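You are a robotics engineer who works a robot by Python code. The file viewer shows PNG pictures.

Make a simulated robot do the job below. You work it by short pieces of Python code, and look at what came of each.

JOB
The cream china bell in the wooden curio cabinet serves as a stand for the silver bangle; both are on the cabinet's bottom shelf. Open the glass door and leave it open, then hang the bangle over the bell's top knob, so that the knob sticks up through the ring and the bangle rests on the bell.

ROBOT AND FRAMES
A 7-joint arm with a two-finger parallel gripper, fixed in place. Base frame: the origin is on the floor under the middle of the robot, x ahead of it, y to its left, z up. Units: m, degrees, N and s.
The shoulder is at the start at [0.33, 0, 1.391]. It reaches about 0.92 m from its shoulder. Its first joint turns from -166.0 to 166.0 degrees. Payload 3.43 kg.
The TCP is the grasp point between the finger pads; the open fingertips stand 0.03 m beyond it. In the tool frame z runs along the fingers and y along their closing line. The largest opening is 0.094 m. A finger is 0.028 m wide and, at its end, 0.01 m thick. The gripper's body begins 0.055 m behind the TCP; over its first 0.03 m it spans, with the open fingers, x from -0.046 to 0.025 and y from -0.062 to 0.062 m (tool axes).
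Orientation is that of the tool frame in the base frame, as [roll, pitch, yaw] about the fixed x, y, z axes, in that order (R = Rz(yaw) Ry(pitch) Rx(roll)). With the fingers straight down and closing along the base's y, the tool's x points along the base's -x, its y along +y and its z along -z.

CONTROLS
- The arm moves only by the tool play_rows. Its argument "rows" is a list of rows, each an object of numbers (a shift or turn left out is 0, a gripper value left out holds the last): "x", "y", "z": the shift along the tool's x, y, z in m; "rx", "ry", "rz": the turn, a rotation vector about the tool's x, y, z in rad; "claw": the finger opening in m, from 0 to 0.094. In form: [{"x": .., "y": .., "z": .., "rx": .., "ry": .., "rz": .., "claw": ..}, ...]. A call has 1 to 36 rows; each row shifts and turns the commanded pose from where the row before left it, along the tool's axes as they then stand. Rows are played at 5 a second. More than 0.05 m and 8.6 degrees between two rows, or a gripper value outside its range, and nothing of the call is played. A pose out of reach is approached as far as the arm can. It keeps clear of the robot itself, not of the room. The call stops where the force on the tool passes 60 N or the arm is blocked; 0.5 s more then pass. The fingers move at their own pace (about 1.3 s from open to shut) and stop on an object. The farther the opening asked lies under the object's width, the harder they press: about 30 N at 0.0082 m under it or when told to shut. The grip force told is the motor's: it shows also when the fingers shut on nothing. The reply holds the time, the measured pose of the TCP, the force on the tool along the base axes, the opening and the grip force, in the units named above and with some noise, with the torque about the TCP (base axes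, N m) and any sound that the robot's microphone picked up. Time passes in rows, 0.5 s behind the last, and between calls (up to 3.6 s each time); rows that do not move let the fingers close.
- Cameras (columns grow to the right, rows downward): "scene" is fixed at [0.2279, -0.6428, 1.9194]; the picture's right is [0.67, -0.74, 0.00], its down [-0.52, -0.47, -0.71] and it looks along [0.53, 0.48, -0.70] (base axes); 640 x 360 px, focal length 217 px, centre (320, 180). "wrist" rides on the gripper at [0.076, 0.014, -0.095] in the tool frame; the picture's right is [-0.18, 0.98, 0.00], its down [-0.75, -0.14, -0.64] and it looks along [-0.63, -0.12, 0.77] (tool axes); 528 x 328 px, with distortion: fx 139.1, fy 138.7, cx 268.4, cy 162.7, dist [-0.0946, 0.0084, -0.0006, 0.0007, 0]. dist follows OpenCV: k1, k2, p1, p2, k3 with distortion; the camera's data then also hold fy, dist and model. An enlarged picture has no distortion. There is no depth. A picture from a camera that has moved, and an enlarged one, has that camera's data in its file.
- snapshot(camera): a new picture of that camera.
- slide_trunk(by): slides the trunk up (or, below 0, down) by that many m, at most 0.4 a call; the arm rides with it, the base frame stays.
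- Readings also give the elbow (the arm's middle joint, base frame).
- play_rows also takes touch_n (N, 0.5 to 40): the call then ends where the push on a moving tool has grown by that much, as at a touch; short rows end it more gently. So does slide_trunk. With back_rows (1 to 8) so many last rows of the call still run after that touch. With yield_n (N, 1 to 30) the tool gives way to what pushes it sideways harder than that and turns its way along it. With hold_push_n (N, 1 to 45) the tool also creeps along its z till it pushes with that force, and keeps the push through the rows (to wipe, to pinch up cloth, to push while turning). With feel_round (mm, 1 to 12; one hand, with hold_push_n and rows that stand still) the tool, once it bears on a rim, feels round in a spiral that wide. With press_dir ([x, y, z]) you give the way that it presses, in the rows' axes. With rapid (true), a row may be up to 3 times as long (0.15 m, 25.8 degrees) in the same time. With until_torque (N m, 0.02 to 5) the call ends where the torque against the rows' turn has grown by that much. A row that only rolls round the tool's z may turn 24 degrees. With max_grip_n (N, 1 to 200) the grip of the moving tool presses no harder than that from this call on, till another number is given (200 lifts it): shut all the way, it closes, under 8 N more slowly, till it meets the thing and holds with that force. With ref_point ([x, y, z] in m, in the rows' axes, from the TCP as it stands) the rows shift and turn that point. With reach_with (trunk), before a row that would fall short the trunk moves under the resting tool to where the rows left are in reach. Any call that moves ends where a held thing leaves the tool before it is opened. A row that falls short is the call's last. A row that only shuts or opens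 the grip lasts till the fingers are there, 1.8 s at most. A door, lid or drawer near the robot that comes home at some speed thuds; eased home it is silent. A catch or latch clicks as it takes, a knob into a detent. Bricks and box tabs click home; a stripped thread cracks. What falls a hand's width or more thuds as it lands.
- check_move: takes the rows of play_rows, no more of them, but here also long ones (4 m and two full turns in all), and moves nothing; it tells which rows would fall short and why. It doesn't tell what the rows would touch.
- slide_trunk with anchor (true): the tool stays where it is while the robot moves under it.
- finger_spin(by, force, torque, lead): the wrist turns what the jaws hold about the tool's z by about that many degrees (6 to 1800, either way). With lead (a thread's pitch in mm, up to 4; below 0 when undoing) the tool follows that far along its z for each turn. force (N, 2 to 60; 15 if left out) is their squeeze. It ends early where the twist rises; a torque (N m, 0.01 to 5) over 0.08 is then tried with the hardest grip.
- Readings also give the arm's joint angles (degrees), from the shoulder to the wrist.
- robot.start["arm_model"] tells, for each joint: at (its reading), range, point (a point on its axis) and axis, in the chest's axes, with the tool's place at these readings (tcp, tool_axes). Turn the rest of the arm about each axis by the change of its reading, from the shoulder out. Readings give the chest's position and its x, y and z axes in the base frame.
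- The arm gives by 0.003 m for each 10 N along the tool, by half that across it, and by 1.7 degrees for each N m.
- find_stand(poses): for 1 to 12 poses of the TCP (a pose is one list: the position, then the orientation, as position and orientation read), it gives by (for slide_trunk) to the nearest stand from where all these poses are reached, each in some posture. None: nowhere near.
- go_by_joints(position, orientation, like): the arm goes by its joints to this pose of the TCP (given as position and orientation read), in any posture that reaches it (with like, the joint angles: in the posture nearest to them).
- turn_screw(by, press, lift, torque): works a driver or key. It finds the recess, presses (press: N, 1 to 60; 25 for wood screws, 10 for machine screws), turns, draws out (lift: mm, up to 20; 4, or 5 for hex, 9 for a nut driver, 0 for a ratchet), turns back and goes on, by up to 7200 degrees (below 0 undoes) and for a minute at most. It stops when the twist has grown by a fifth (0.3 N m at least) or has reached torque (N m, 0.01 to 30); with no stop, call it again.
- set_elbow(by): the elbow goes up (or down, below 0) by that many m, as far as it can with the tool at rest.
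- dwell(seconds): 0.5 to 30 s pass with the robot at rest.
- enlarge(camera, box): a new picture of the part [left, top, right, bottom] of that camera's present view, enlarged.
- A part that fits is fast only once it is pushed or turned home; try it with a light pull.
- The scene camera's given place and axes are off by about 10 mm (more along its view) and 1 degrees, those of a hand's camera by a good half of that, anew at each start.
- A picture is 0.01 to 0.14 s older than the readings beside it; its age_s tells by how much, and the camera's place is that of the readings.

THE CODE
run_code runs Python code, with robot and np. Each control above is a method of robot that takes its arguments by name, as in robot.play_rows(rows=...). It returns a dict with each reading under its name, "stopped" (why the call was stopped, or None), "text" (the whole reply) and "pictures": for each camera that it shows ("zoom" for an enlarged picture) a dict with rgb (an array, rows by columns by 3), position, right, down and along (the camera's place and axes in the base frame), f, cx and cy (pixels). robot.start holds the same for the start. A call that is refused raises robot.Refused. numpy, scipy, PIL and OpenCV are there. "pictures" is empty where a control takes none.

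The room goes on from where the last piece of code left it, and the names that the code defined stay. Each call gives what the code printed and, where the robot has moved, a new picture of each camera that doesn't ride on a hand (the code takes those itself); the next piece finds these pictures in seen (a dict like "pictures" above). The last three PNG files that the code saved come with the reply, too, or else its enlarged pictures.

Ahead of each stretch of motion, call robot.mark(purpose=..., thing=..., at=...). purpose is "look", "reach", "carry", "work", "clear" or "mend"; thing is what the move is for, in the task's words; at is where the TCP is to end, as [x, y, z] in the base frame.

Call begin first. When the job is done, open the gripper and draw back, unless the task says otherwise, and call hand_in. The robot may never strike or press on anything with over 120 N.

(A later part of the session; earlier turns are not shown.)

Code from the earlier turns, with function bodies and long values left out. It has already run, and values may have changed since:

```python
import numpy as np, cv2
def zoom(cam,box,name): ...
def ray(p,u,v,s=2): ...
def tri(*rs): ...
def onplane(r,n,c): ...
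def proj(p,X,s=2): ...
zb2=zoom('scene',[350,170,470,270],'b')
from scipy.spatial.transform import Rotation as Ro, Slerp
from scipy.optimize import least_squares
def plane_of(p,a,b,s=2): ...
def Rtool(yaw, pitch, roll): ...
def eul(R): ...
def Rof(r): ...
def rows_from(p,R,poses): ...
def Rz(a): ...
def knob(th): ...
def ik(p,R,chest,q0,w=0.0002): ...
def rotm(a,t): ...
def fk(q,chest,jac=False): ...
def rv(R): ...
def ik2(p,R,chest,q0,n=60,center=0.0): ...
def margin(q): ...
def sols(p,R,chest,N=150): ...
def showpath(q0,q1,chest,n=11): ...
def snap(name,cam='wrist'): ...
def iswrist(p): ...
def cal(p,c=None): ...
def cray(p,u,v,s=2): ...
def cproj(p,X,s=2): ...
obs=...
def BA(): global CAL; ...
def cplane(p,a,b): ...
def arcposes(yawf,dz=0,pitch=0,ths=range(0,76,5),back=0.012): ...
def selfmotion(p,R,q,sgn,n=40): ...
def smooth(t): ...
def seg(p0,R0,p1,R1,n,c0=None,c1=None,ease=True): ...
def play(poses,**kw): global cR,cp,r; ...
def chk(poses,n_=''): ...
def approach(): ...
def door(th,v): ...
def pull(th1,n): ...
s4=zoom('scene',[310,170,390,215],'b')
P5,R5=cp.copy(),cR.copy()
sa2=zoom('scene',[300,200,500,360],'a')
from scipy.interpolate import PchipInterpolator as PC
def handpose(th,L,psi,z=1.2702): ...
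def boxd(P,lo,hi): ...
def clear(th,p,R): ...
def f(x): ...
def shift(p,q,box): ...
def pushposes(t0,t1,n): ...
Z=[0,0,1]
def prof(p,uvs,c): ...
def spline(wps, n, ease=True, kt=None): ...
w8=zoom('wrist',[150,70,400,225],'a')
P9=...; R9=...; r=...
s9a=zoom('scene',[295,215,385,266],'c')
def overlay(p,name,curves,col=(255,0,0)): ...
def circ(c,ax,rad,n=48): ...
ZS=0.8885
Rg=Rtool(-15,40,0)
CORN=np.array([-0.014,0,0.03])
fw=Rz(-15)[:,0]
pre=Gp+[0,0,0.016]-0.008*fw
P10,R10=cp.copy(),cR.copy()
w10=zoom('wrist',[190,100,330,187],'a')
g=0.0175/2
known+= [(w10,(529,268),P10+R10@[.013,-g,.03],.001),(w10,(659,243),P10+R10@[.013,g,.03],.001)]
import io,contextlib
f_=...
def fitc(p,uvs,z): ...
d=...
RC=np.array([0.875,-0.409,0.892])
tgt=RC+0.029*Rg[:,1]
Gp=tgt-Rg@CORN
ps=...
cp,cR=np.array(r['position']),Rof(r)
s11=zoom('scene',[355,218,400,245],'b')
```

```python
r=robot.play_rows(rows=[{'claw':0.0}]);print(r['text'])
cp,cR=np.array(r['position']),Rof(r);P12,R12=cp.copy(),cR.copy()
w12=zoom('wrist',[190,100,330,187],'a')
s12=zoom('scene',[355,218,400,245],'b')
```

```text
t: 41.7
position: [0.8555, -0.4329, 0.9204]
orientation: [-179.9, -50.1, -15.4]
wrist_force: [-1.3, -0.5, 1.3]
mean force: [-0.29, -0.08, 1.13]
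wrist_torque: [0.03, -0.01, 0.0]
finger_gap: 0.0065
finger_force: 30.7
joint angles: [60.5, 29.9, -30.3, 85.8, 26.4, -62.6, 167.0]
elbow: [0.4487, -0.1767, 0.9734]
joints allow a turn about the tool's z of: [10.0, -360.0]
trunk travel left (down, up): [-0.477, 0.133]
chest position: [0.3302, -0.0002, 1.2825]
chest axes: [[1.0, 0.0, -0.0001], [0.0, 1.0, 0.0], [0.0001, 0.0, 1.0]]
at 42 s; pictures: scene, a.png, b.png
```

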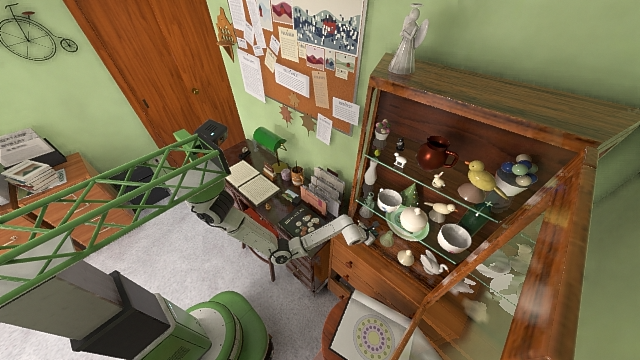

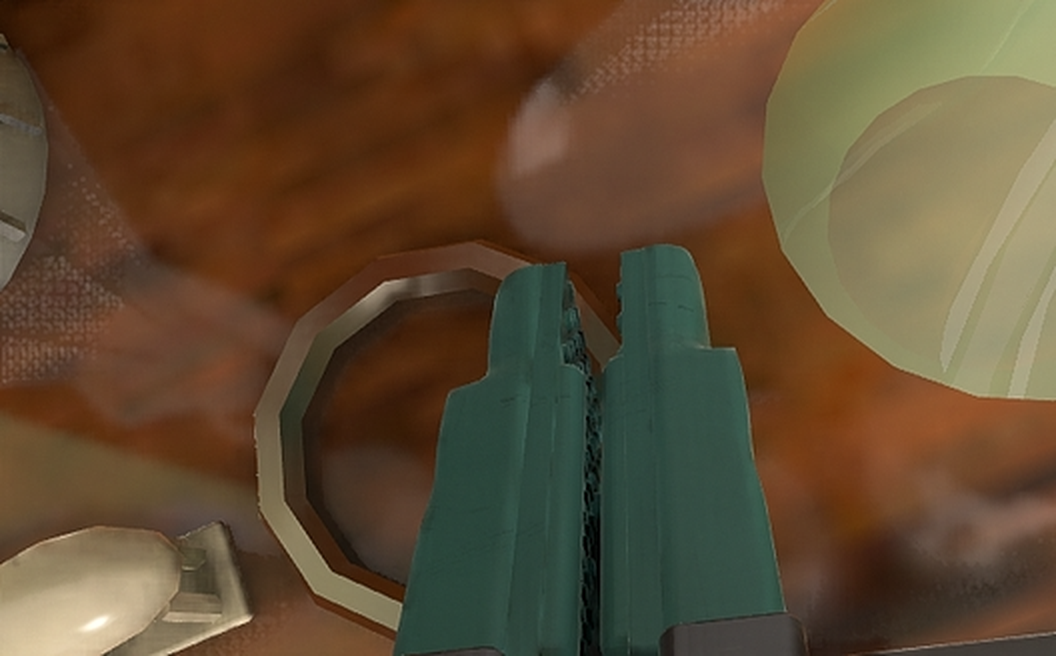

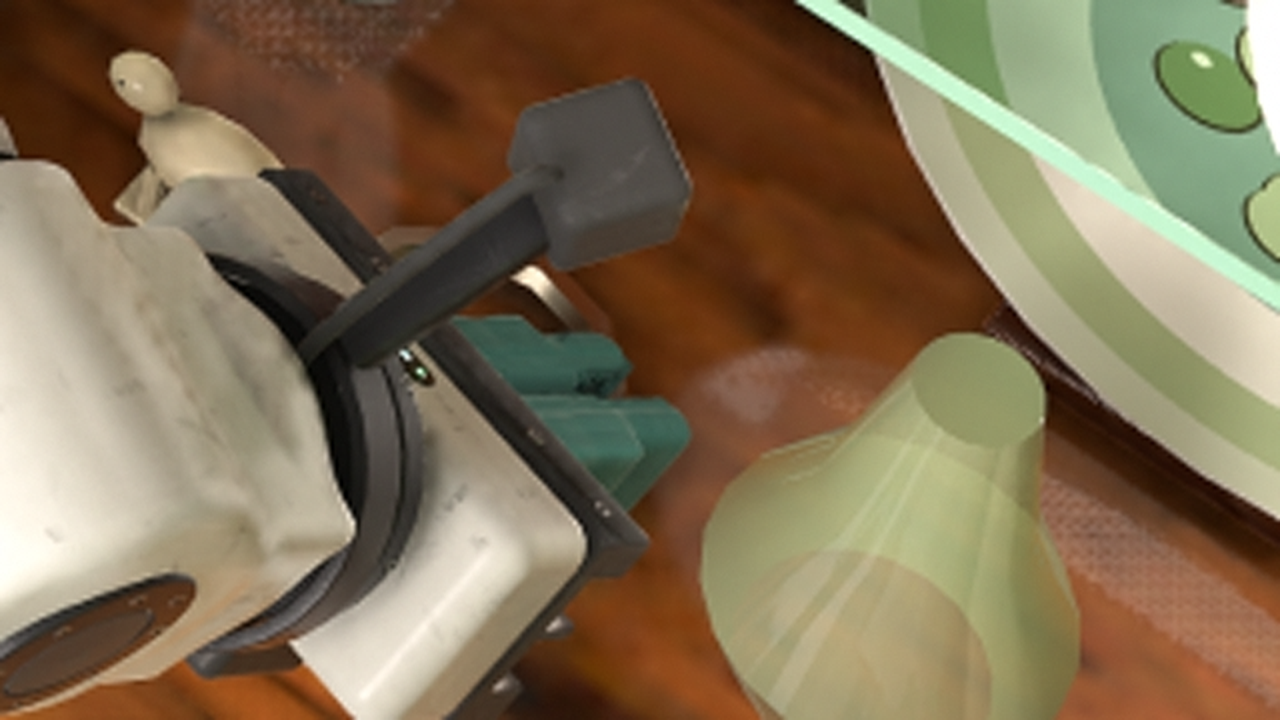

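```python
def tray(p,uv,P,R):
    o,d=cray(p,*uv);return R.T@(o-P),R.T@d
cc,e=tri(tray(s4,(547,463),np.array([0.7431,-0.3571,1.2716]),Rtool(0,0,0)),tray(s9a,(868,275),P9,R9),tray(s11,(600,174),P12,R12),tray(sa2,(409,390),P5,R5));print('camera cube',cc,e)
x=fitc(w12,[(315,602),(258,514),(252,417),(292,321),(377,256),(473,240)],0.894)
RT=R12.T@(np.array([x[0],x[1]-0.0008,0.894])-P12);NT=R12.T@np.array([0,0,1.]);print(RT,NT)
n,c=cplane(zb2,(308,250),(870,612));print('glass',onplane(cray(w8,100,207),n,c),onplane(cray(w8,560,22),n,c))
def grid(lo,hi,st=0.005):
    ax=[np.linspace(a,b,max(2,int((b-a)/st)+1)) for a,b in zip(lo,hi)];return np.stack(np.meshgrid(*ax),-1).reshape(-1,3)
Mc=np.array([[-0.18,0.98,0],[-0.75,-0.14,-0.64],[-0.63,-0.12,0.77]]).T
def parts(gap):
    g=gap/2;F=[]
    for s in (1,-1): F+=[grid([-.014,g,0],[.014,g+.0105,.03],.002)*[1,s,1],grid([-.015,g,-.055],[.015,g+.015,.004],.003)*[1,s,1]]
    return dict(fing=np.vstack(F),body=grid([-.046,-.062,-.11],[.025,.062,-.055],.008),cam=cc+grid([-.015]*3,[.015]*3)@Mc.T,wrist=grid([-.045,-.1,-.25],[.045,.05,-.11],.015))
ringpts=circ(RT,NT,0.0305)
def rev(P,c,pr):
    pr=np.array(pr);q=np.c_[np.linalg.norm(P[:,:2]-c,axis=1),P[:,2]];d=np.full(len(P),9.)
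    for a,b in zip(pr[:-1],pr[1:]):
        t=np.clip((q-a)@(b-a)/((b-a)@(b-a)),0,1);d=np.minimum(d,np.linalg.norm(q-a-t[:,None]*(b-a),axis=1))
    ins=q[:,0]<np.interp(q[:,1],pr[:,1],pr[:,0],right=0);return np.where(ins,-d,d).min()
BC=np.array([0.868,-0.616]);BP=[(.04,.889),(.0324,.908),(.026,.918),(.0186,.9235),(.011,.9265),(.014,.944),(.004,.961),(0,.9611)]
OB=dict(vase=lambda P:rev(P,[.8745,-.5015],[(.024,.889),(.036,.912),(.02,.95),(.013,.989),(0,.9891)]),bell=lambda P:rev(P,BC,BP),
 lamb=lambda P:boxd(P,np.array([.858,-.37,.88]),np.array([.882,-.315,.935])),swan=lambda P:boxd(P,np.array([.868,-.79,.88]),np.array([.94,-.66,.965])),
 glass=lambda P:boxd(P,np.array([.81,-.8,1.14]),np.array([1.05,-.3,1.15])),post=lambda P:boxd(P,np.array([.8,-.312,.88]),np.array([1.05,-.295,1.7])),shelf=lambda P:boxd(P,np.array([.8,-.8,.84]),np.array([1.05,-.3,.89])),door=lambda P:boxd(P,np.array([.3,-.8,.85]),np.array([1.05,-.75,1.7])))
def clr(p,R,gap=0.0065,ring=True,k=4):
    pa=parts(gap);res=[]
    if ring: pa['ring']=ringpts
    for a,pts in pa.items():
        P=p+pts@R.T
        for b,f in OB.items(): res.append((f(P)-(0.004 if a=='ring' else 0),a,b))
    return ' '.join('%s-%s %.0f'%(a,b,d*1000) for d,a,b in sorted(res)[:k])
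def byring(ps): return [(p-R@RT,R) for p,R in ps]
rc0=P12+R12@RT
lift=byring(spline([[*rc0,-15.3,40],[*(rc0+[-0.003,-0.001,0.010]),-15.3,40],[*(rc0+[-0.02,-0.002,0.024]),-15.3,39]],5))
for p,R in lift: print(p+R@RT,clr(p,R))
carry=byring(spline([[*(rc0+[-0.02,-0.002,0.024]),-15.3,39],[0.81,-0.435,0.948,-18,35],[0.792,-0.51,0.970,-23,30],[0.808,-0.58,0.977,-28,26],[0.84,-0.603,0.977,-30,24]],16))
for p,R in carry: print(p+R@RT,clr(p,R))
down=byring(spline([[0.84,-0.603,0.977,-30,24],[0.8655,-0.620,0.973,-30,23],[0.8665,-0.6195,0.95,-30,28],[0.867,-0.618,0.924,-30,40]],12))
for p,R in down: print(p+R@RT,clr(p,R))
chk(lift[-1:]+carry+down)
```

```text
camera cube [ 0.0863  0.0168 -0.1149] [0.0006, 0.0006, 0.0005, 0.001]
0.894 [ 0.8749 -0.407   0.0334] [ 0.0001 -0.0001 -0.0002  0.0003  0.     -0.0001] [121.  90.  61.  31.  -1. -30.]
[-0.0125 -0.0293  0.0263] [ 0.7672 -0.0011 -0.6414]
glass [ 0.8124 -0.3515  1.1467] [ 0.8126 -0.4701  1.1461]
[ 0.8743 -0.4082  0.8975] wrist-post 3 ring-shelf 3 ring-lamb 4 fing-shelf 4
[ 0.8715 -0.4089  0.9047] wrist-post 4 ring-lamb 4 ring-shelf 11 fing-shelf 11
[ 0.8657 -0.4094  0.9117] ring-lamb 5 wrist-post 6 fing-vase 14 ring-shelf 18
[ 0.8585 -0.4097  0.9164] ring-lamb 5 wrist-post 8 fing-vase 18 ring-shelf 22
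[ 0.8549 -0.4098  0.918 ] ring-lamb 6 wrist-post 9 fing-vase 19 ring-shelf 24
[ 0.8522 -0.4104  0.9197] ring-lamb 6 wrist-post 11 fing-vase 20 ring-vase 24
[ 0.8445 -0.4126  0.9244] ring-lamb 10 wrist-post 14 fing-vase 23 ring-vase 26
[ 0.8333 -0.4169  0.9313] ring-lamb 19 wrist-post 24 fing-vase 29 ring-vase 29
[ 0.8208 -0.4241  0.9395] ring-lamb 32 ring-vase 33 fing-vase 38 wrist-post 38
[ 0.8105 -0.4343  0.9475] ring-vase 35 fing-vase 46 ring-lamb 47 ring-shelf 52
[ 0.8032 -0.4495  0.9549] ring-vase 34 fing-vase 50 ring-shelf 59 fing-shelf 62
[ 0.7968 -0.4713  0.9619] ring-vase 31 fing-vase 53 ring-shelf 66 fing-shelf 69
[ 0.7928 -0.4959  0.9676] ring-vase 31 fing-vase 60 ring-shelf 72 fing-shelf 75
[ 0.7923 -0.5192  0.9713] ring-vase 34 fing-vase 69 ring-shelf 75 fing-shelf 79
[ 0.7957 -0.5429  0.9743] ring-vase 39 ring-bell 65 ring-shelf 77 cam-glass 81
[ 0.8015 -0.5643  0.9763] ring-vase 46 ring-bell 51 fing-bell 72 ring-shelf 78
[ 0.808  -0.5801  0.977 ] ring-bell 39 ring-vase 53 fing-bell 62 ring-swan 69
[ 0.8179 -0.5907  0.977 ] ring-bell 29 fing-bell 52 ring-swan 55 ring-vase 55
[ 0.8291 -0.5977  0.977 ] ring-bell 22 fing-bell 41 ring-swan 44 ring-vase 56
[ 0.8371 -0.6017  0.977 ] ring-bell 20 fing-bell 34 ring-swan 37 cam-glass 51
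[ 0.84  -0.603  0.977] ring-bell 20 fing-bell 32 ring-swan 35 cam-glass 49
[ 0.842  -0.6044  0.977 ] ring-bell 20 fing-bell 30 ring-swan 33 fing-swan 47
[ 0.8473 -0.608   0.9768] ring-bell 20 fing-bell 26 ring-swan 28 fing-swan 41
[ 0.8545 -0.613   0.9763] ring-swan 22 ring-bell 22 fing-bell 22 fing-swan 33
[ 0.8615 -0.6177  0.9751] ring-swan 16 fing-bell 20 ring-bell 22 fing-swan 25
[ 0.8654 -0.62    0.9732] ring-swan 12 ring-bell 19 fing-bell 19 fing-swan 20
[ 0.866  -0.6199  0.9665] ring-swan 8 fing-bell 15 ring-bell 15 fing-swan 17
[ 0.8664 -0.6196  0.9545] ring-swan 6 fing-bell 9 ring-bell 10 fing-swan 11
[ 0.8666 -0.6193  0.9447] fing-bell 5 fing-swan 5 ring-swan 6 ring-bell 9
[ 0.8668 -0.6189  0.9365] fing-swan 4 fing-bell 5 ring-swan 7 ring-bell 10
[ 0.8669 -0.6184  0.9299] fing-bell 3 fing-swan 3 ring-bell 6 ring-swan 7
[ 0.867  -0.6181  0.9256] fing-bell -2 fing-swan 2 ring-bell 3 ring-swan 7
[ 0.867 -0.618  0.924] fing-bell -3 ring-bell 2 fing-swan 2 ring-swan 8
 every row is in reach
at 42 s; pictures: scene
```

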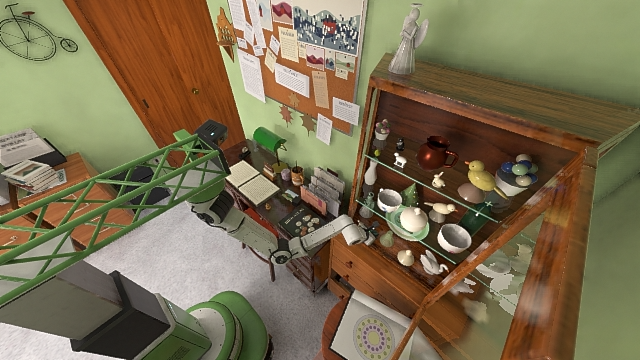

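```python
e1=rc0+[-0.02,-0.005,0.022]
lift=byring(spline([[*rc0,-15.3,40],[*(rc0+[-0.003,-0.002,0.009]),-15.3,40],[*e1,-15.3,39]],5))
Rf=Rtool(-35,40,0);endp=np.array([0.866,-0.619,0.928])-Rf@RT
robot.mark(purpose='carry',thing='silver bangle',at=[float(v) for v in endp])
play(lift)
cp,cR=np.array(r['position']),Rof(r)
w13=zoom('wrist',[190,100,330,187],'a')
s13=zoom('scene',[350,213,400,243],'b')
```

```text
t: 43.2
position: [0.8347, -0.4367, 0.9424]
orientation: [179.6, -50.4, -15.0]
wrist_force: [-0.8, 0.1, -0.5]
wrist_torque: [0.03, -0.01, 0.02]
finger_gap: 0.0065
finger_force: 29.9
joint angles: [62.2, 28.9, -29.1, 91.3, 26.7, -67.1, 166.2]
elbow: [0.4417, -0.1776, 0.9759]
joints allow a turn about the tool's z of: [10.0, -360.0]
trunk travel left (down, up): [-0.477, 0.133]
chest position: [0.3302, -0.0002, 1.2825]
chest axes: [[1.0, 0.0, -0.0002], [0.0, 1.0, 0.0001], [0.0002, -0.0001, 1.0]]
at 43 s; pictures: scene, a.png, b.png
```

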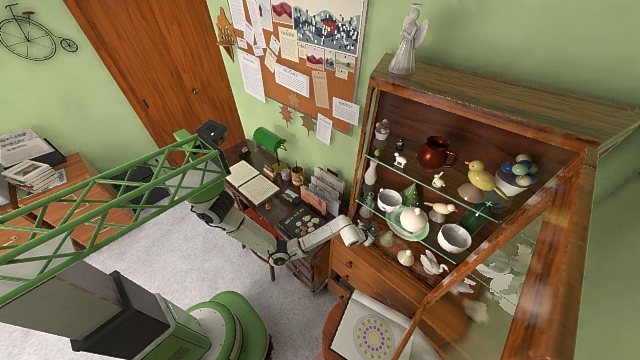

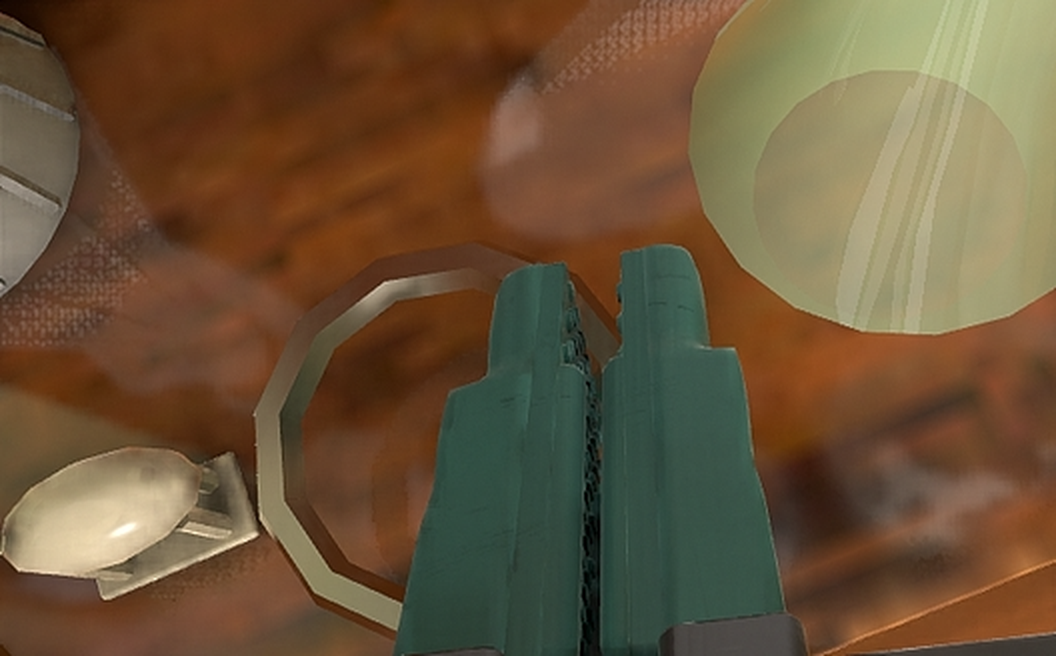

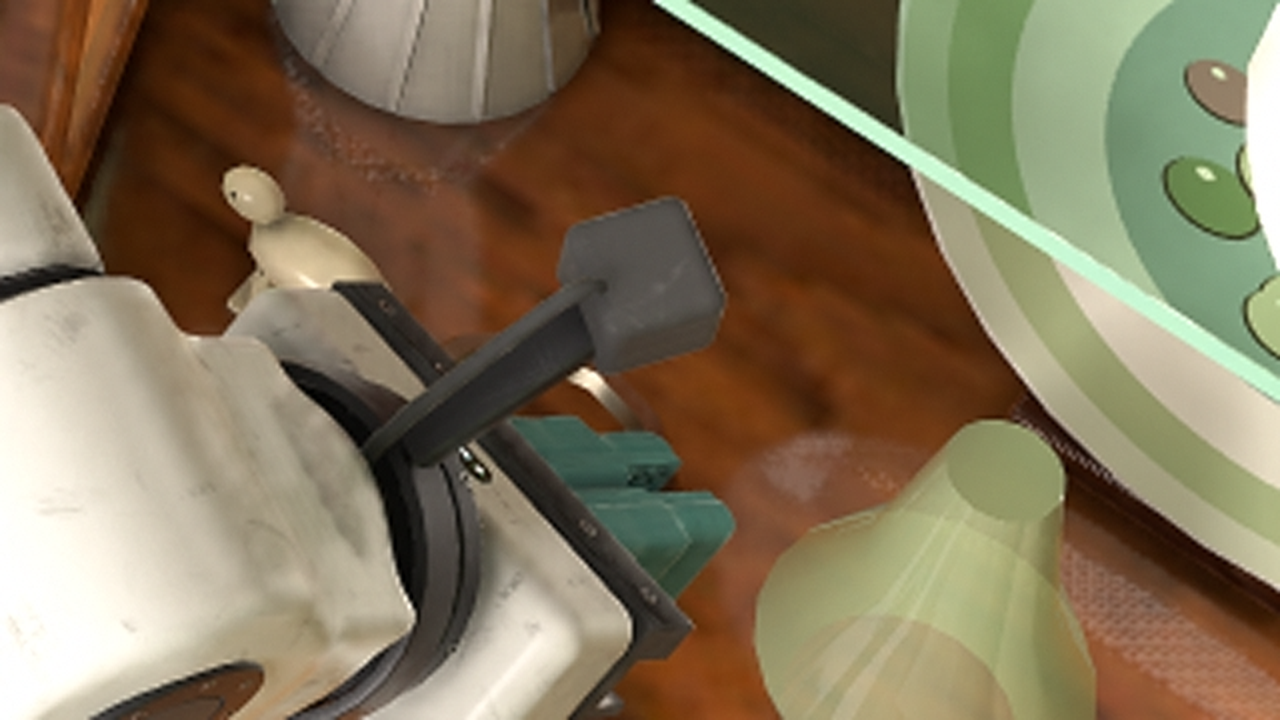

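```python
rc=cp+cR@RT
carry=byring(spline([[*rc,-15.3,39.5],[0.81,-0.435,0.948,-18,35],[0.792,-0.51,0.970,-25,30],[0.808,-0.578,0.978,-31,26],[0.84,-0.604,0.978,-34,24.5],[0.864,-0.619,0.975,-35,24]],22))
for p,R in carry[-4:]: print(p+R@RT,clr(p,R,k=6))
play(carry)
cp,cR=np.array(r['position']),Rof(r);P14,R14=cp.copy(),cR.copy();print('ring',cp+cR@RT,clr(cp,cR,k=6))
w14=zoom('wrist',[190,105,350,205],'a')
s14=zoom('scene',[375,232,445,274],'b')
W14=snap('c')
```

```text
[ 0.8518 -0.6118  0.977 ] ring-bell 21 ring-swan 24 fing-bell 25 cam-glass 37 fing-swan 38 wrist-glass 48
[ 0.8584 -0.6158  0.976 ] ring-swan 19 fing-bell 21 ring-bell 22 fing-swan 31 cam-glass 32 wrist-glass 47
[ 0.8625 -0.6182  0.9753] ring-swan 16 fing-bell 20 ring-bell 22 fing-swan 26 cam-glass 28 wrist-glass 45
[ 0.864 -0.619  0.975] ring-swan 15 fing-bell 20 ring-bell 21 fing-swan 25 cam-glass 27 wrist-glass 45
t: 47.8
position: [0.832, -0.6318, 0.9974]
orientation: [-179.9, -66.1, -35.0]
wrist_force: [1.1, 0.0, 0.1]
wrist_torque: [-0.01, 0.01, 0.03]
finger_gap: 0.0065
finger_force: 29.8
joint angles: [53.1, 46.0, -4.3, 59.3, 23.4, -41.7, 158.7]
elbow: [0.5088, -0.2331, 1.0497]
joints allow a turn about the tool's z of: [100.0, -360.0]
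trunk travel left (down, up): [-0.477, 0.133]
chest position: [0.3302, -0.0002, 1.283]
chest axes: [[1.0, 0.0, -0.0002], [0.0, 1.0, 0.0001], [0.0002, -0.0001, 1.0]]
ring [ 0.8643 -0.6186  0.9754] ring-swan 15 fing-bell 20 ring-bell 21 fing-swan 25 cam-glass 27 wrist-glass 45
at 48 s; pictures: scene, a.png, b.png, c.png
```

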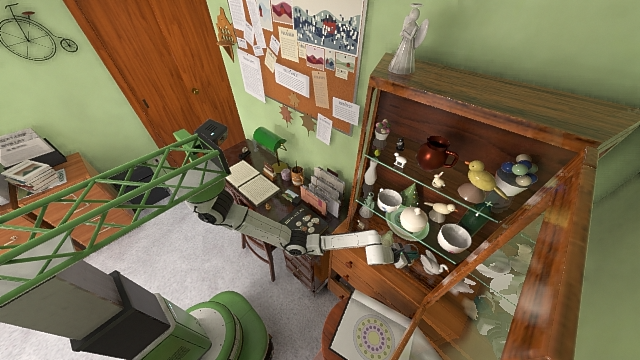

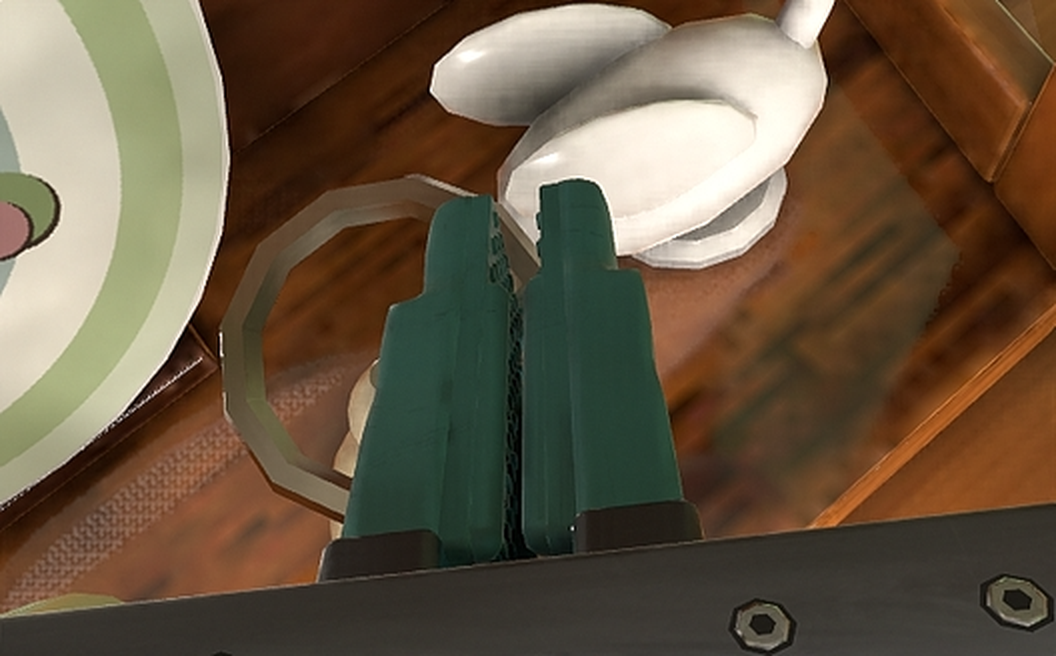

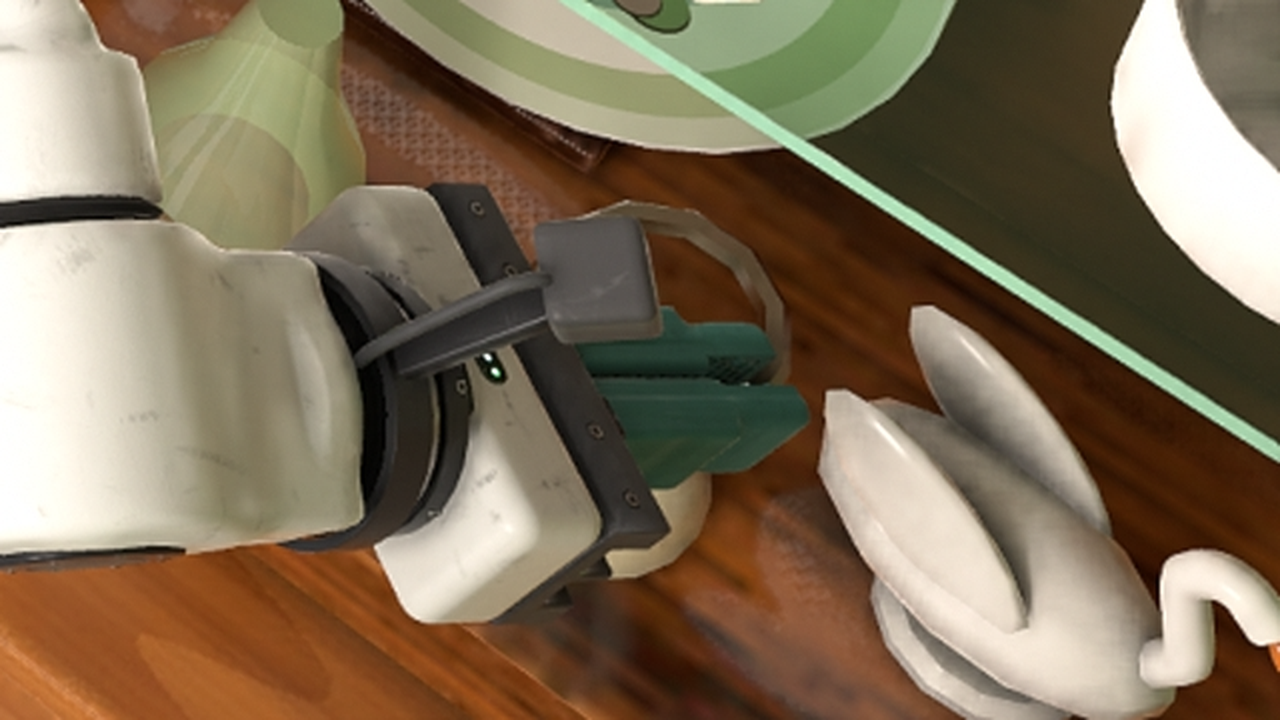

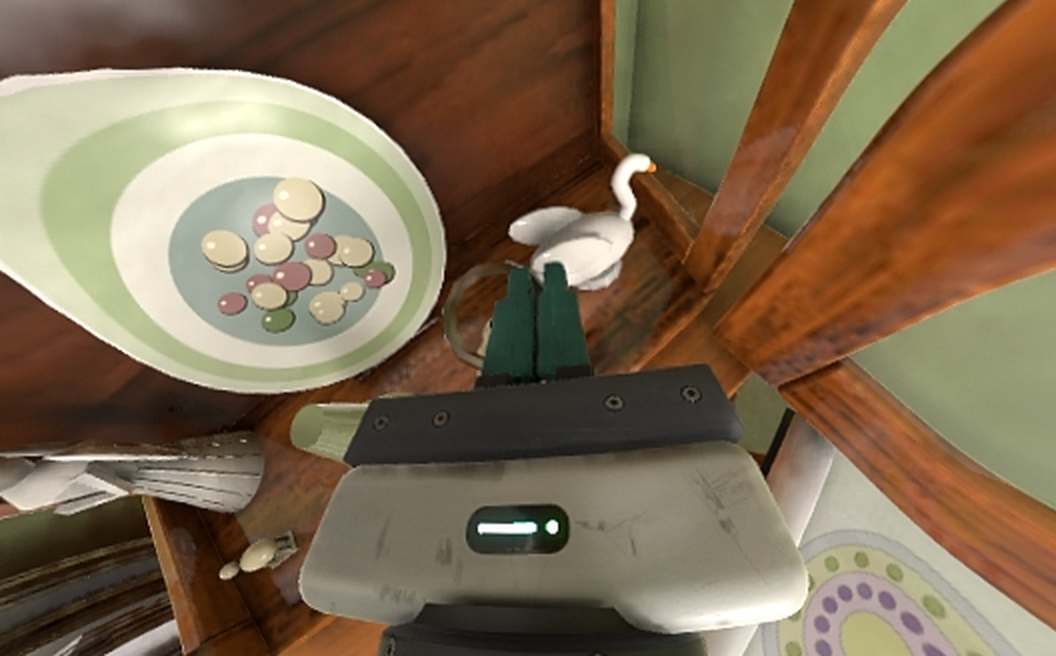

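```python
w14b=zoom('wrist',[215,125,295,195],'a')
def bellc(c): return [circ([*c,z],Z,rr) for rr,z in ((.04,.89),(.014,.944),(.004,.961))]
overlay(w14b,'b',bellc(BC)+[cp+circ(RT,NT,0.0334)@cR.T])
```

```text
at 48 s; pictures: a.png, b.png
```

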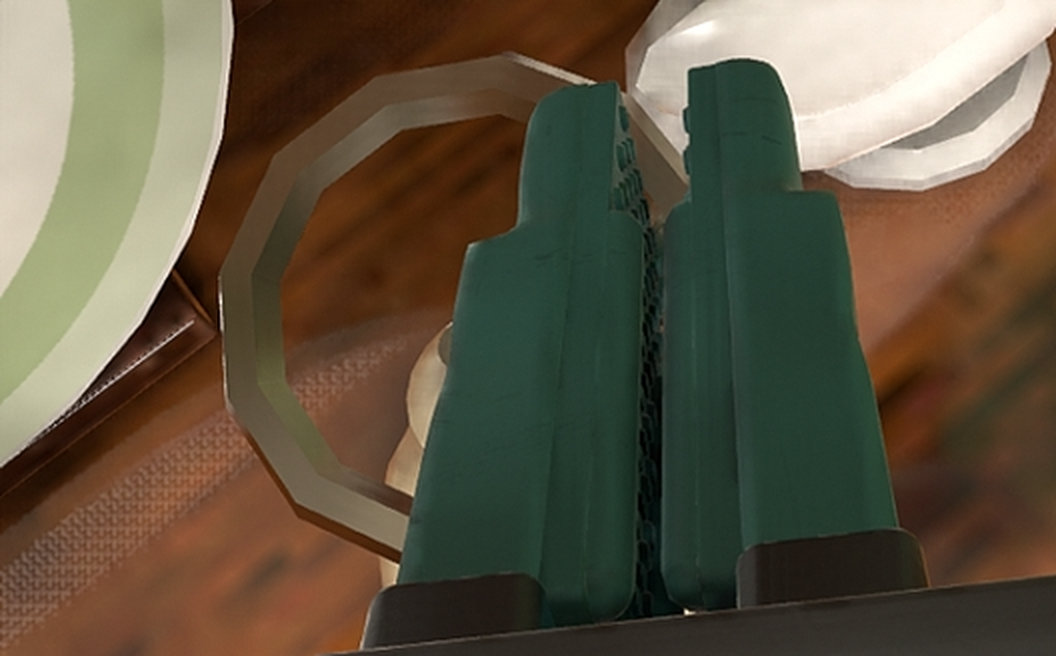

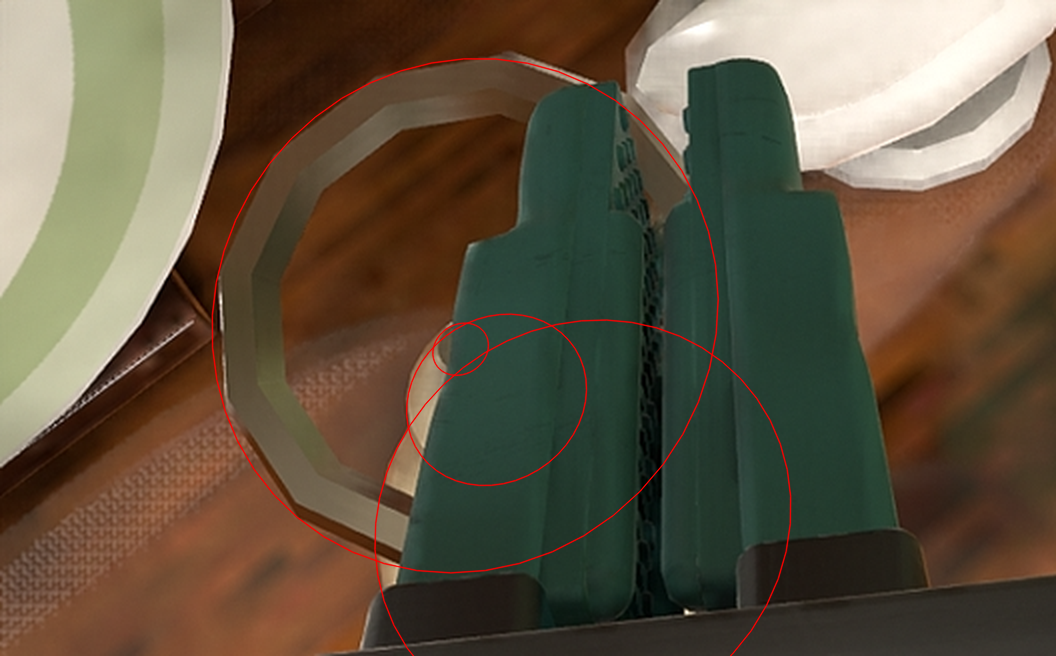

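```python
def Rt2(yaw,pitch,lean): return Rz(yaw)@Ro.from_euler('x',lean,degrees=True).as_matrix()@Rtool(0,pitch,0)
rt=Rtool(-35,0,0)[:,1];rc=cp+cR@RT
end=np.r_[BC,0.9262]+0.004*rt
down=[]
N=13
for i in range(1,N+1):
    s=smooth(i/N)*0.5+0.5*i/N
    c=rc+(end-rc)*s;c[:2]=rc[:2]+(end-rc)[:2]*min(1,2*s)
    R=Rt2(-35,24+16*s**1.3,-6*s**2);down.append((c-R@RT,R));print(c,clr(*down[-1],k=6))
robot.mark(purpose='carry',thing='silver bangle',at=[float(v) for v in down[-1][0]])
play(down,touch_n=1.5)
cp,cR=np.array(r['position']),Rof(r);print('ring',cp+cR@RT,clr(cp,cR,k=6));print(clr(cp,cR,gap=0.013,ring=False))
w15=zoom('wrist',[205,115,305,200],'a')
overlay(w15,'b',bellc(BC)+[cp+circ(RT,NT,0.0334)@cR.T])
s15=zoom('scene',[375,232,445,274],'c')
```

```text
[ 0.8644 -0.6187  0.973 ] ring-swan 14 fing-bell 18 ring-bell 20 fing-swan 24 cam-glass 27 wrist-glass 45
[ 0.8646 -0.6187  0.97  ] ring-swan 11 fing-bell 17 ring-bell 18 fing-swan 22 cam-glass 26 wrist-glass 46
[ 0.8648 -0.6188  0.9664] ring-swan 9 fing-bell 15 ring-bell 17 fing-swan 21 cam-glass 25 wrist-glass 47
[ 0.8651 -0.619   0.9622] ring-swan 7 fing-bell 13 ring-bell 15 fing-swan 18 cam-glass 23 wrist-glass 46
[ 0.8653 -0.6191  0.9578] ring-swan 7 fing-bell 11 ring-bell 12 fing-swan 16 cam-glass 21 wrist-glass 46
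[ 0.8656 -0.6192  0.9531] ring-swan 7 fing-bell 8 ring-bell 10 fing-swan 13 cam-glass 17 wrist-glass 45
[ 0.8657 -0.6193  0.9484] fing-bell 6 ring-swan 7 ring-bell 9 fing-swan 10 cam-glass 15 wrist-glass 43
[ 0.8657 -0.6193  0.9438] fing-bell 6 ring-swan 6 fing-swan 8 ring-bell 9 cam-glass 15 wrist-glass 41
[ 0.8657 -0.6193  0.9393] fing-bell 5 ring-swan 6 fing-swan 7 ring-bell 9 cam-glass 17 wrist-glass 37
[ 0.8657 -0.6193  0.9352] fing-bell 5 ring-swan 6 fing-swan 7 ring-bell 8 cam-glass 20 wrist-glass 34
[ 0.8657 -0.6193  0.9315] fing-bell 5 ring-bell 5 fing-swan 6 ring-swan 6 cam-glass 22 wrist-glass 31
[ 0.8657 -0.6193  0.9285] ring-bell 2 fing-bell 3 fing-swan 6 ring-swan 6 cam-glass 24 wrist-glass 28
[ 0.8657 -0.6193  0.9262] ring-bell 0 fing-bell 1 fing-swan 5 ring-swan 6 cam-glass 26 wrist-glass 26
t: 50.9
position: [0.8406, -0.6361, 0.9552]
orientation: [170.8, -49.6, -27.8]
wrist_force: [0.0, -0.3, -0.1]
wrist_torque: [-0.01, -0.01, 0.0]
finger_gap: 0.0065
finger_force: 30.3
joint angles: [50.9, 54.8, -7.3, 41.2, 12.8, -45.8, 163.5]
elbow: [0.5355, -0.2471, 1.0986]
joints allow a turn about the tool's z of: [20.0, -360.0]
trunk travel left (down, up): [-0.477, 0.133]
chest position: [0.3303, -0.0002, 1.283]
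chest axes: [[1.0, 0.0, -0.0002], [0.0, 1.0, 0.0001], [0.0002, -0.0001, 1.0]]
ring [ 0.8656 -0.6213  0.9258] ring-bell -1 fing-bell 2 fing-swan 4 ring-swan 4 cam-glass 26 wrist-glass 26
fing-bell 0 fing-swan 5 cam-glass 26 wrist-glass 26
at 51 s; pictures: scene, a.png, b.png, c.png
```

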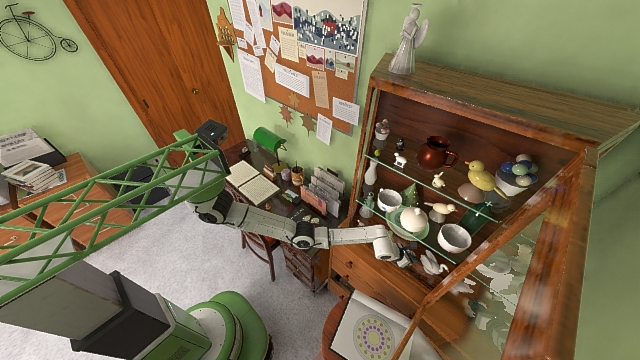

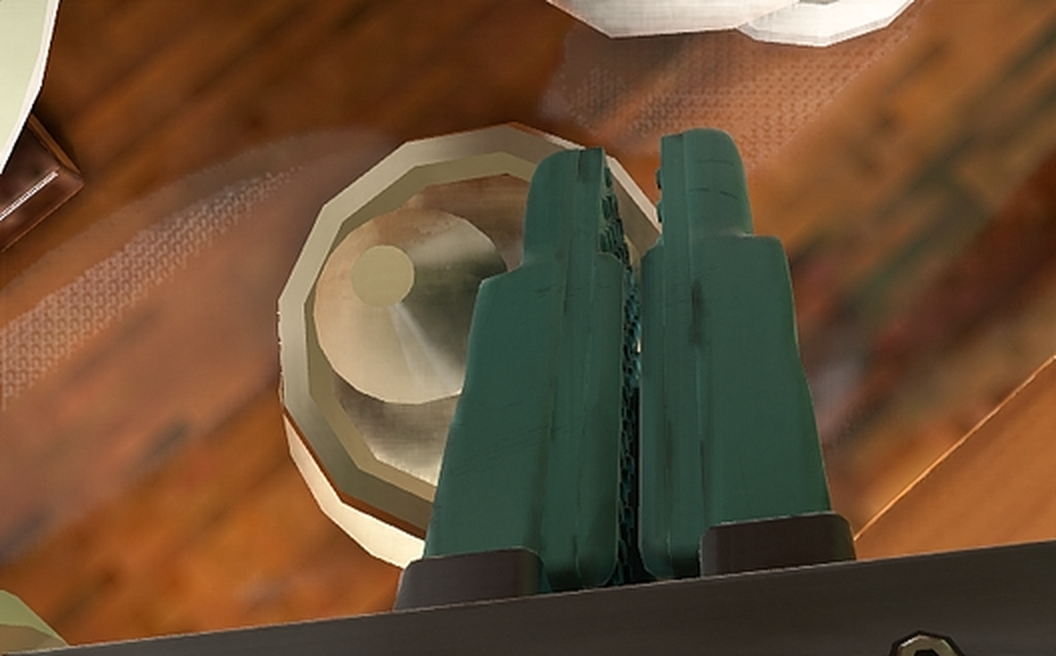

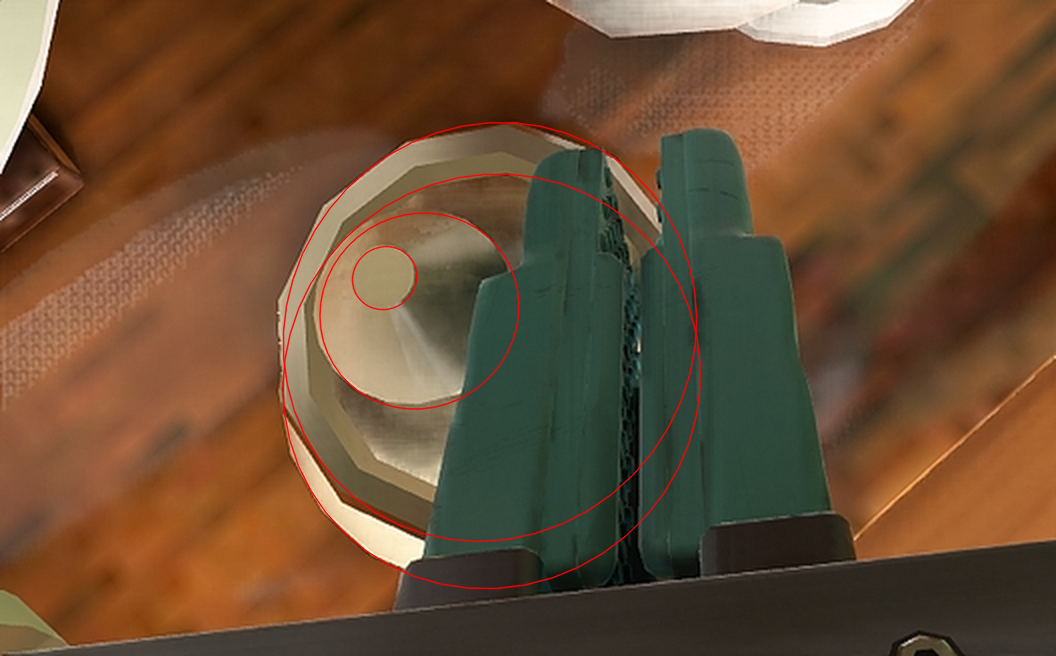

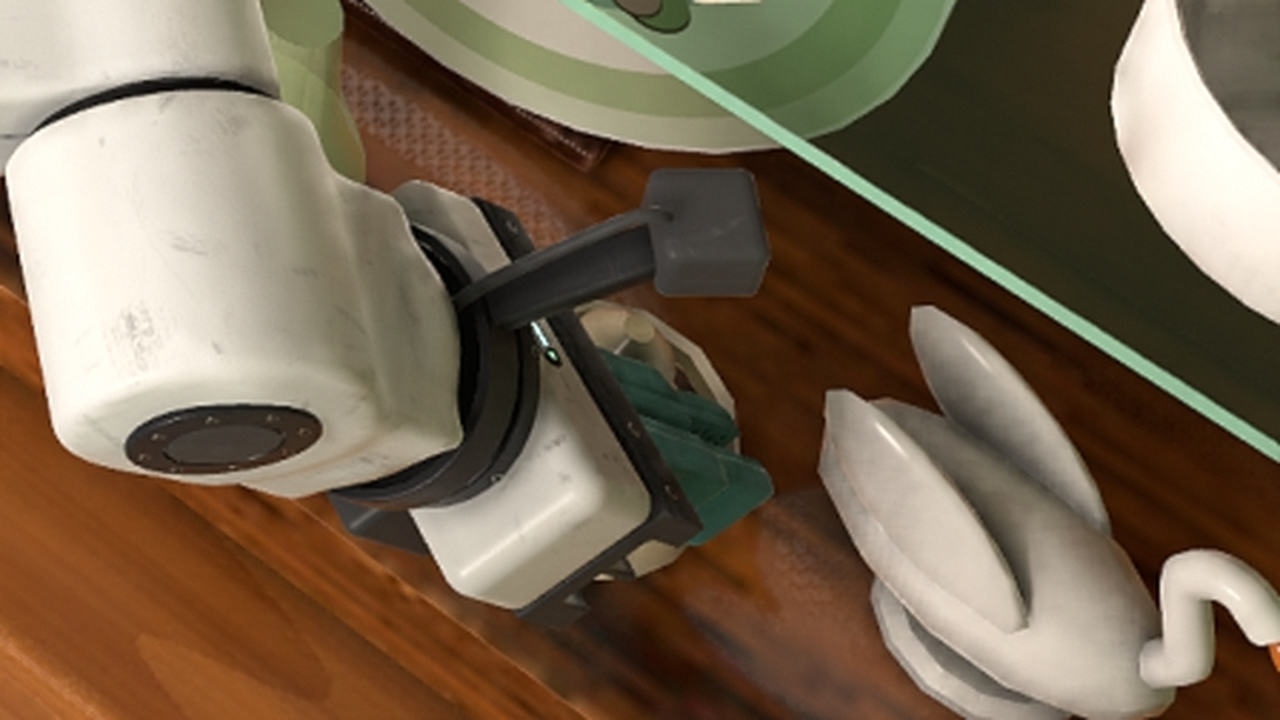

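```python
robot.mark(purpose='clear',thing='silver bangle',at=[0.70,-0.545,1.02])
r=robot.play_rows(rows=[{'claw':0.0135}]);print(r['text'])
cp,cR=np.array(r['position']),Rof(r)
w16=zoom('wrist',[205,115,305,200],'a')
s16=zoom('scene',[375,232,445,274],'b')
```

```text
t: 51.7
position: [0.841, -0.6362, 0.9551]
orientation: [170.8, -49.7, -27.7]
wrist_force: [-0.8, 0.4, -0.3]
mean force: [0.04, -0.09, 0.12]
wrist_torque: [0.02, -0.02, -0.01]
finger_gap: 0.0137
finger_force: 0.0
joint angles: [50.9, 54.8, -7.3, 41.0, 12.8, -45.7, 163.5]
elbow: [0.5395, -0.2525, 1.0996]
joints allow a turn about the tool's z of: [20.0, -360.0]
trunk travel left (down, up): [-0.477, 0.133]
chest position: [0.3303, -0.0002, 1.283]
chest axes: [[1.0, 0.0, -0.0002], [0.0, 1.0, 0.0001], [0.0002, -0.0001, 1.0]]
at 52 s; pictures: scene, a.png, b.png
```

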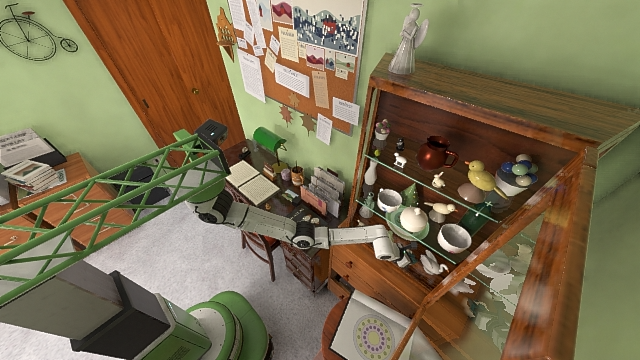

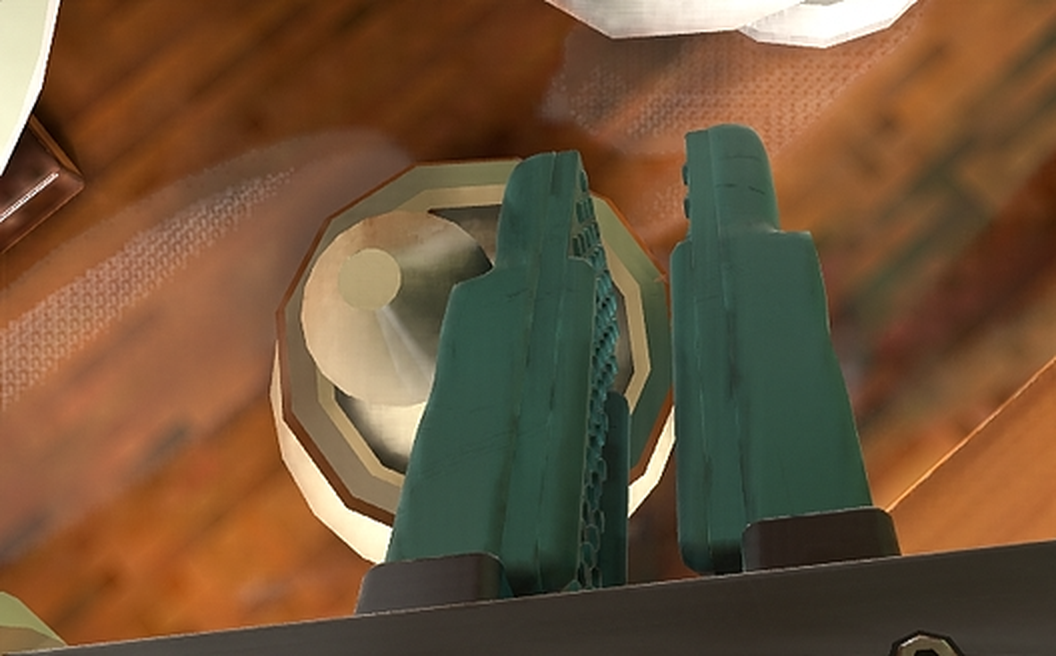

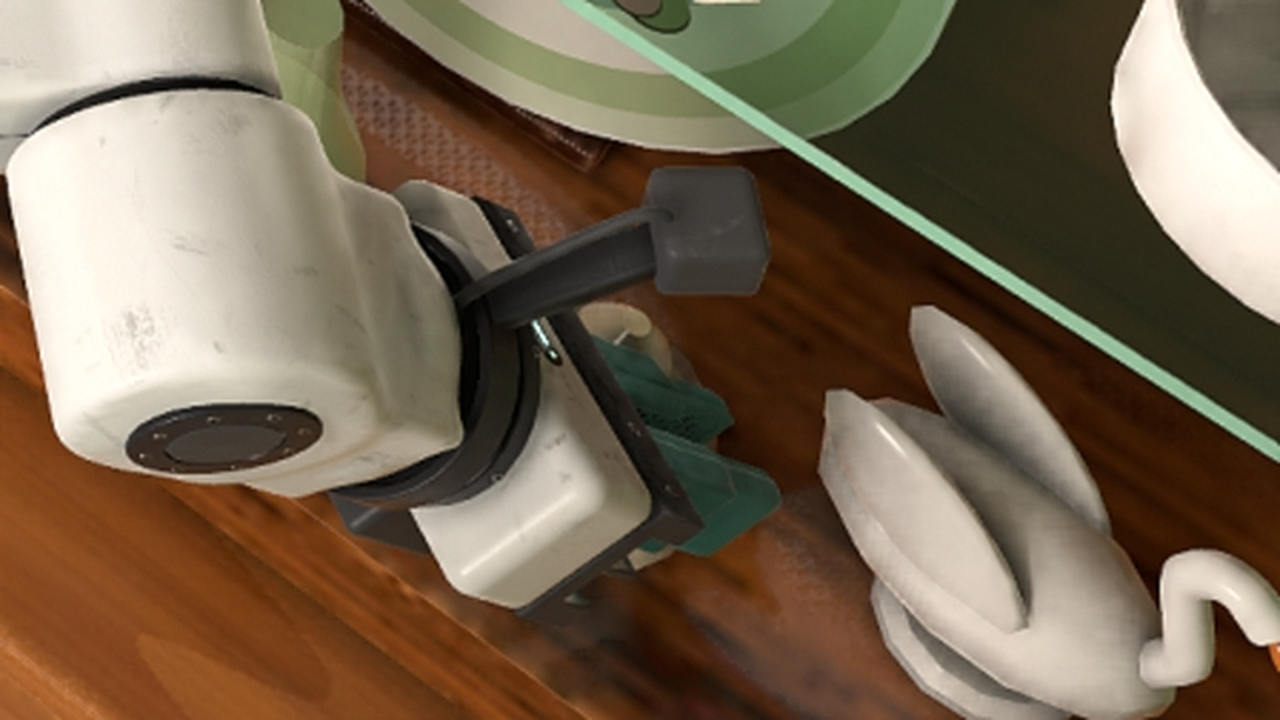

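```python
BC=BC-0.002*rt
fw=Rz(-35)[:,0];up=np.array([0,0,1.])
wp=np.array([[*cp,-35,40,-6],[*(cp+0.003*rt+0.006*up-0.003*fw),-35,39.5,-5.5],[*(cp+0.005*rt+0.022*up-0.03*fw),-35,36,-4],[*(cp+0.003*rt+0.045*up-0.09*fw),-33,29,-1.5],[0.70,-0.545,1.02,-30,24,0]])
d=np.r_[0,np.cumsum(np.linalg.norm(np.diff(wp[:,:3],axis=0),axis=1))];f=PC(d/d[-1],wp);out=[]
for i in range(1,15):
    v=f(smooth(i/14));out.append((v[:3],Rt2(*v[3:]),0.094 if i>=7 else None));print(v,clr(v[:3],out[-1][1],gap=0.0137 if i<7 else 0.094,ring=False))
robot.mark(purpose='clear',thing='silver bangle',at=[0.70,-0.545,1.02])
play(out)
w17=zoom('wrist',[205,70,305,140],'a')
s17=zoom('scene',[385,244,430,270],'b')
s18=zoom('scene',[300,200,500,360],'c')
```

```text
Traceback (most recent call last):
  File "code46", line 2, in <module>
    BC=BC-0.002*rt
       ~~^~~~~~~~~
ValueError: operands could not be broadcast together with shapes (2,) (3,)
at 52 s; pictures: none, as the robot has not moved
```

```python
BC=BC-0.002*rt[:2]
fw=Rz(-35)[:,0];up=np.array([0,0,1.])
wp=np.array([[*cp,-35,40,-6],[*(cp+0.003*rt+0.006*up-0.003*fw),-35,39.5,-5.5],[*(cp+0.005*rt+0.022*up-0.03*fw),-35,36,-4],[*(cp+0.003*rt+0.045*up-0.09*fw),-33,29,-1.5],[0.70,-0.545,1.02,-30,24,0]])
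d=np.r_[0,np.cumsum(np.linalg.norm(np.diff(wp[:,:3],axis=0),axis=1))];f=PC(d/d[-1],wp);out=[]
for i in range(1,15):
    v=f(smooth(i/14));out.append((v[:3],Rt2(*v[3:]),0.094 if i>=7 else None));print(v,clr(v[:3],out[-1][1],gap=0.0137 if i<7 else 0.094,ring=False))
robot.mark(purpose='clear',thing='silver bangle',at=[0.70,-0.545,1.02])
play(out)
w17=zoom('wrist',[205,100,305,170],'a')
s17=zoom('scene',[385,244,430,270],'b')
s18=zoom('scene',[300,200,500,360],'c')
```

```text
[  0.8396  -0.6366   0.9574 -35.      39.8346  -5.8078] fing-bell 3 fing-swan 7 cam-glass 24 wrist-glass 26
[  0.835   -0.6367   0.9629 -35.      39.2585  -5.3403] fing-bell 8 fing-swan 10 cam-glass 18 wrist-glass 28
[  0.8267  -0.6327   0.9693 -35.      38.0342  -4.7572] fing-bell 10 cam-glass 12 fing-swan 18 wrist-glass 33
[  0.8154  -0.6243   0.9761 -35.      36.273   -4.1049] cam-glass 17 fing-bell 17 fing-swan 32 wrist-glass 41
[  0.8027  -0.6154   0.9831 -34.822   34.3139  -3.3552] fing-bell 30 cam-glass 33 fing-swan 48 wrist-glass 49
[  0.7889  -0.6048   0.9901 -34.223   32.1108  -2.5551] fing-bell 47 cam-glass 50 wrist-glass 58 fing-swan 67
[  0.7743  -0.5934   0.9966 -33.4255  30.0116  -1.8315] fing-vase 59 fing-bell 63 wrist-glass 66 cam-glass 67
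[  0.7592  -0.5826   1.0025 -32.7208  28.3553  -1.2937] fing-vase 64 wrist-glass 76 fing-bell 82 fing-shelf 85
[  0.7443  -0.5726   1.0077 -32.0587  26.9603  -0.8489] fing-vase 71 wrist-glass 89 fing-shelf 91 fing-bell 101
[  0.7304  -0.5636   1.0121 -31.4267  25.8196  -0.4942] fing-vase 81 fing-shelf 98 wrist-glass 103 body-glass 115
[  0.7183  -0.556    1.0155 -30.8634  24.9719  -0.245 ] fing-vase 92 fing-shelf 106 wrist-glass 116 body-glass 122
[  0.7086  -0.5501   1.018  -30.41    24.4111  -0.0948] fing-vase 101 fing-shelf 112 fing-glass 126 wrist-glass 126
[  0.7023  -0.5463   1.0195 -30.1087  24.1     -0.0212] fing-vase 107 fing-shelf 116 fing-glass 128 wrist-glass 133
[  0.7    -0.545   1.02  -30.     24.      0.   ] fing-vase 109 fing-shelf 117 fing-glass 129 wrist-glass 136
t: 54.9
position: [0.7002, -0.544, 1.0199]
orientation: [-179.8, -65.9, -30.4]
wrist_force: [-0.3, 0.5, -0.2]
wrist_torque: [-0.04, 0.0, -0.01]
finger_gap: 0.0939
finger_force: 0.2
joint angles: [53.9, 24.9, 6.1, 102.3, 27.5, -67.7, 153.6]
elbow: [0.4386, -0.1553, 0.9606]
joints allow a turn about the tool's z of: [20.0, -360.0]
trunk travel left (down, up): [-0.477, 0.133]
chest position: [0.3302, -0.0002, 1.283]
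chest axes: [[1.0, 0.0, -0.0001], [0.0, 1.0, 0.0001], [0.0001, -0.0001, 1.0]]
at 55 s; pictures: scene, a.png, b.png, c.png
```

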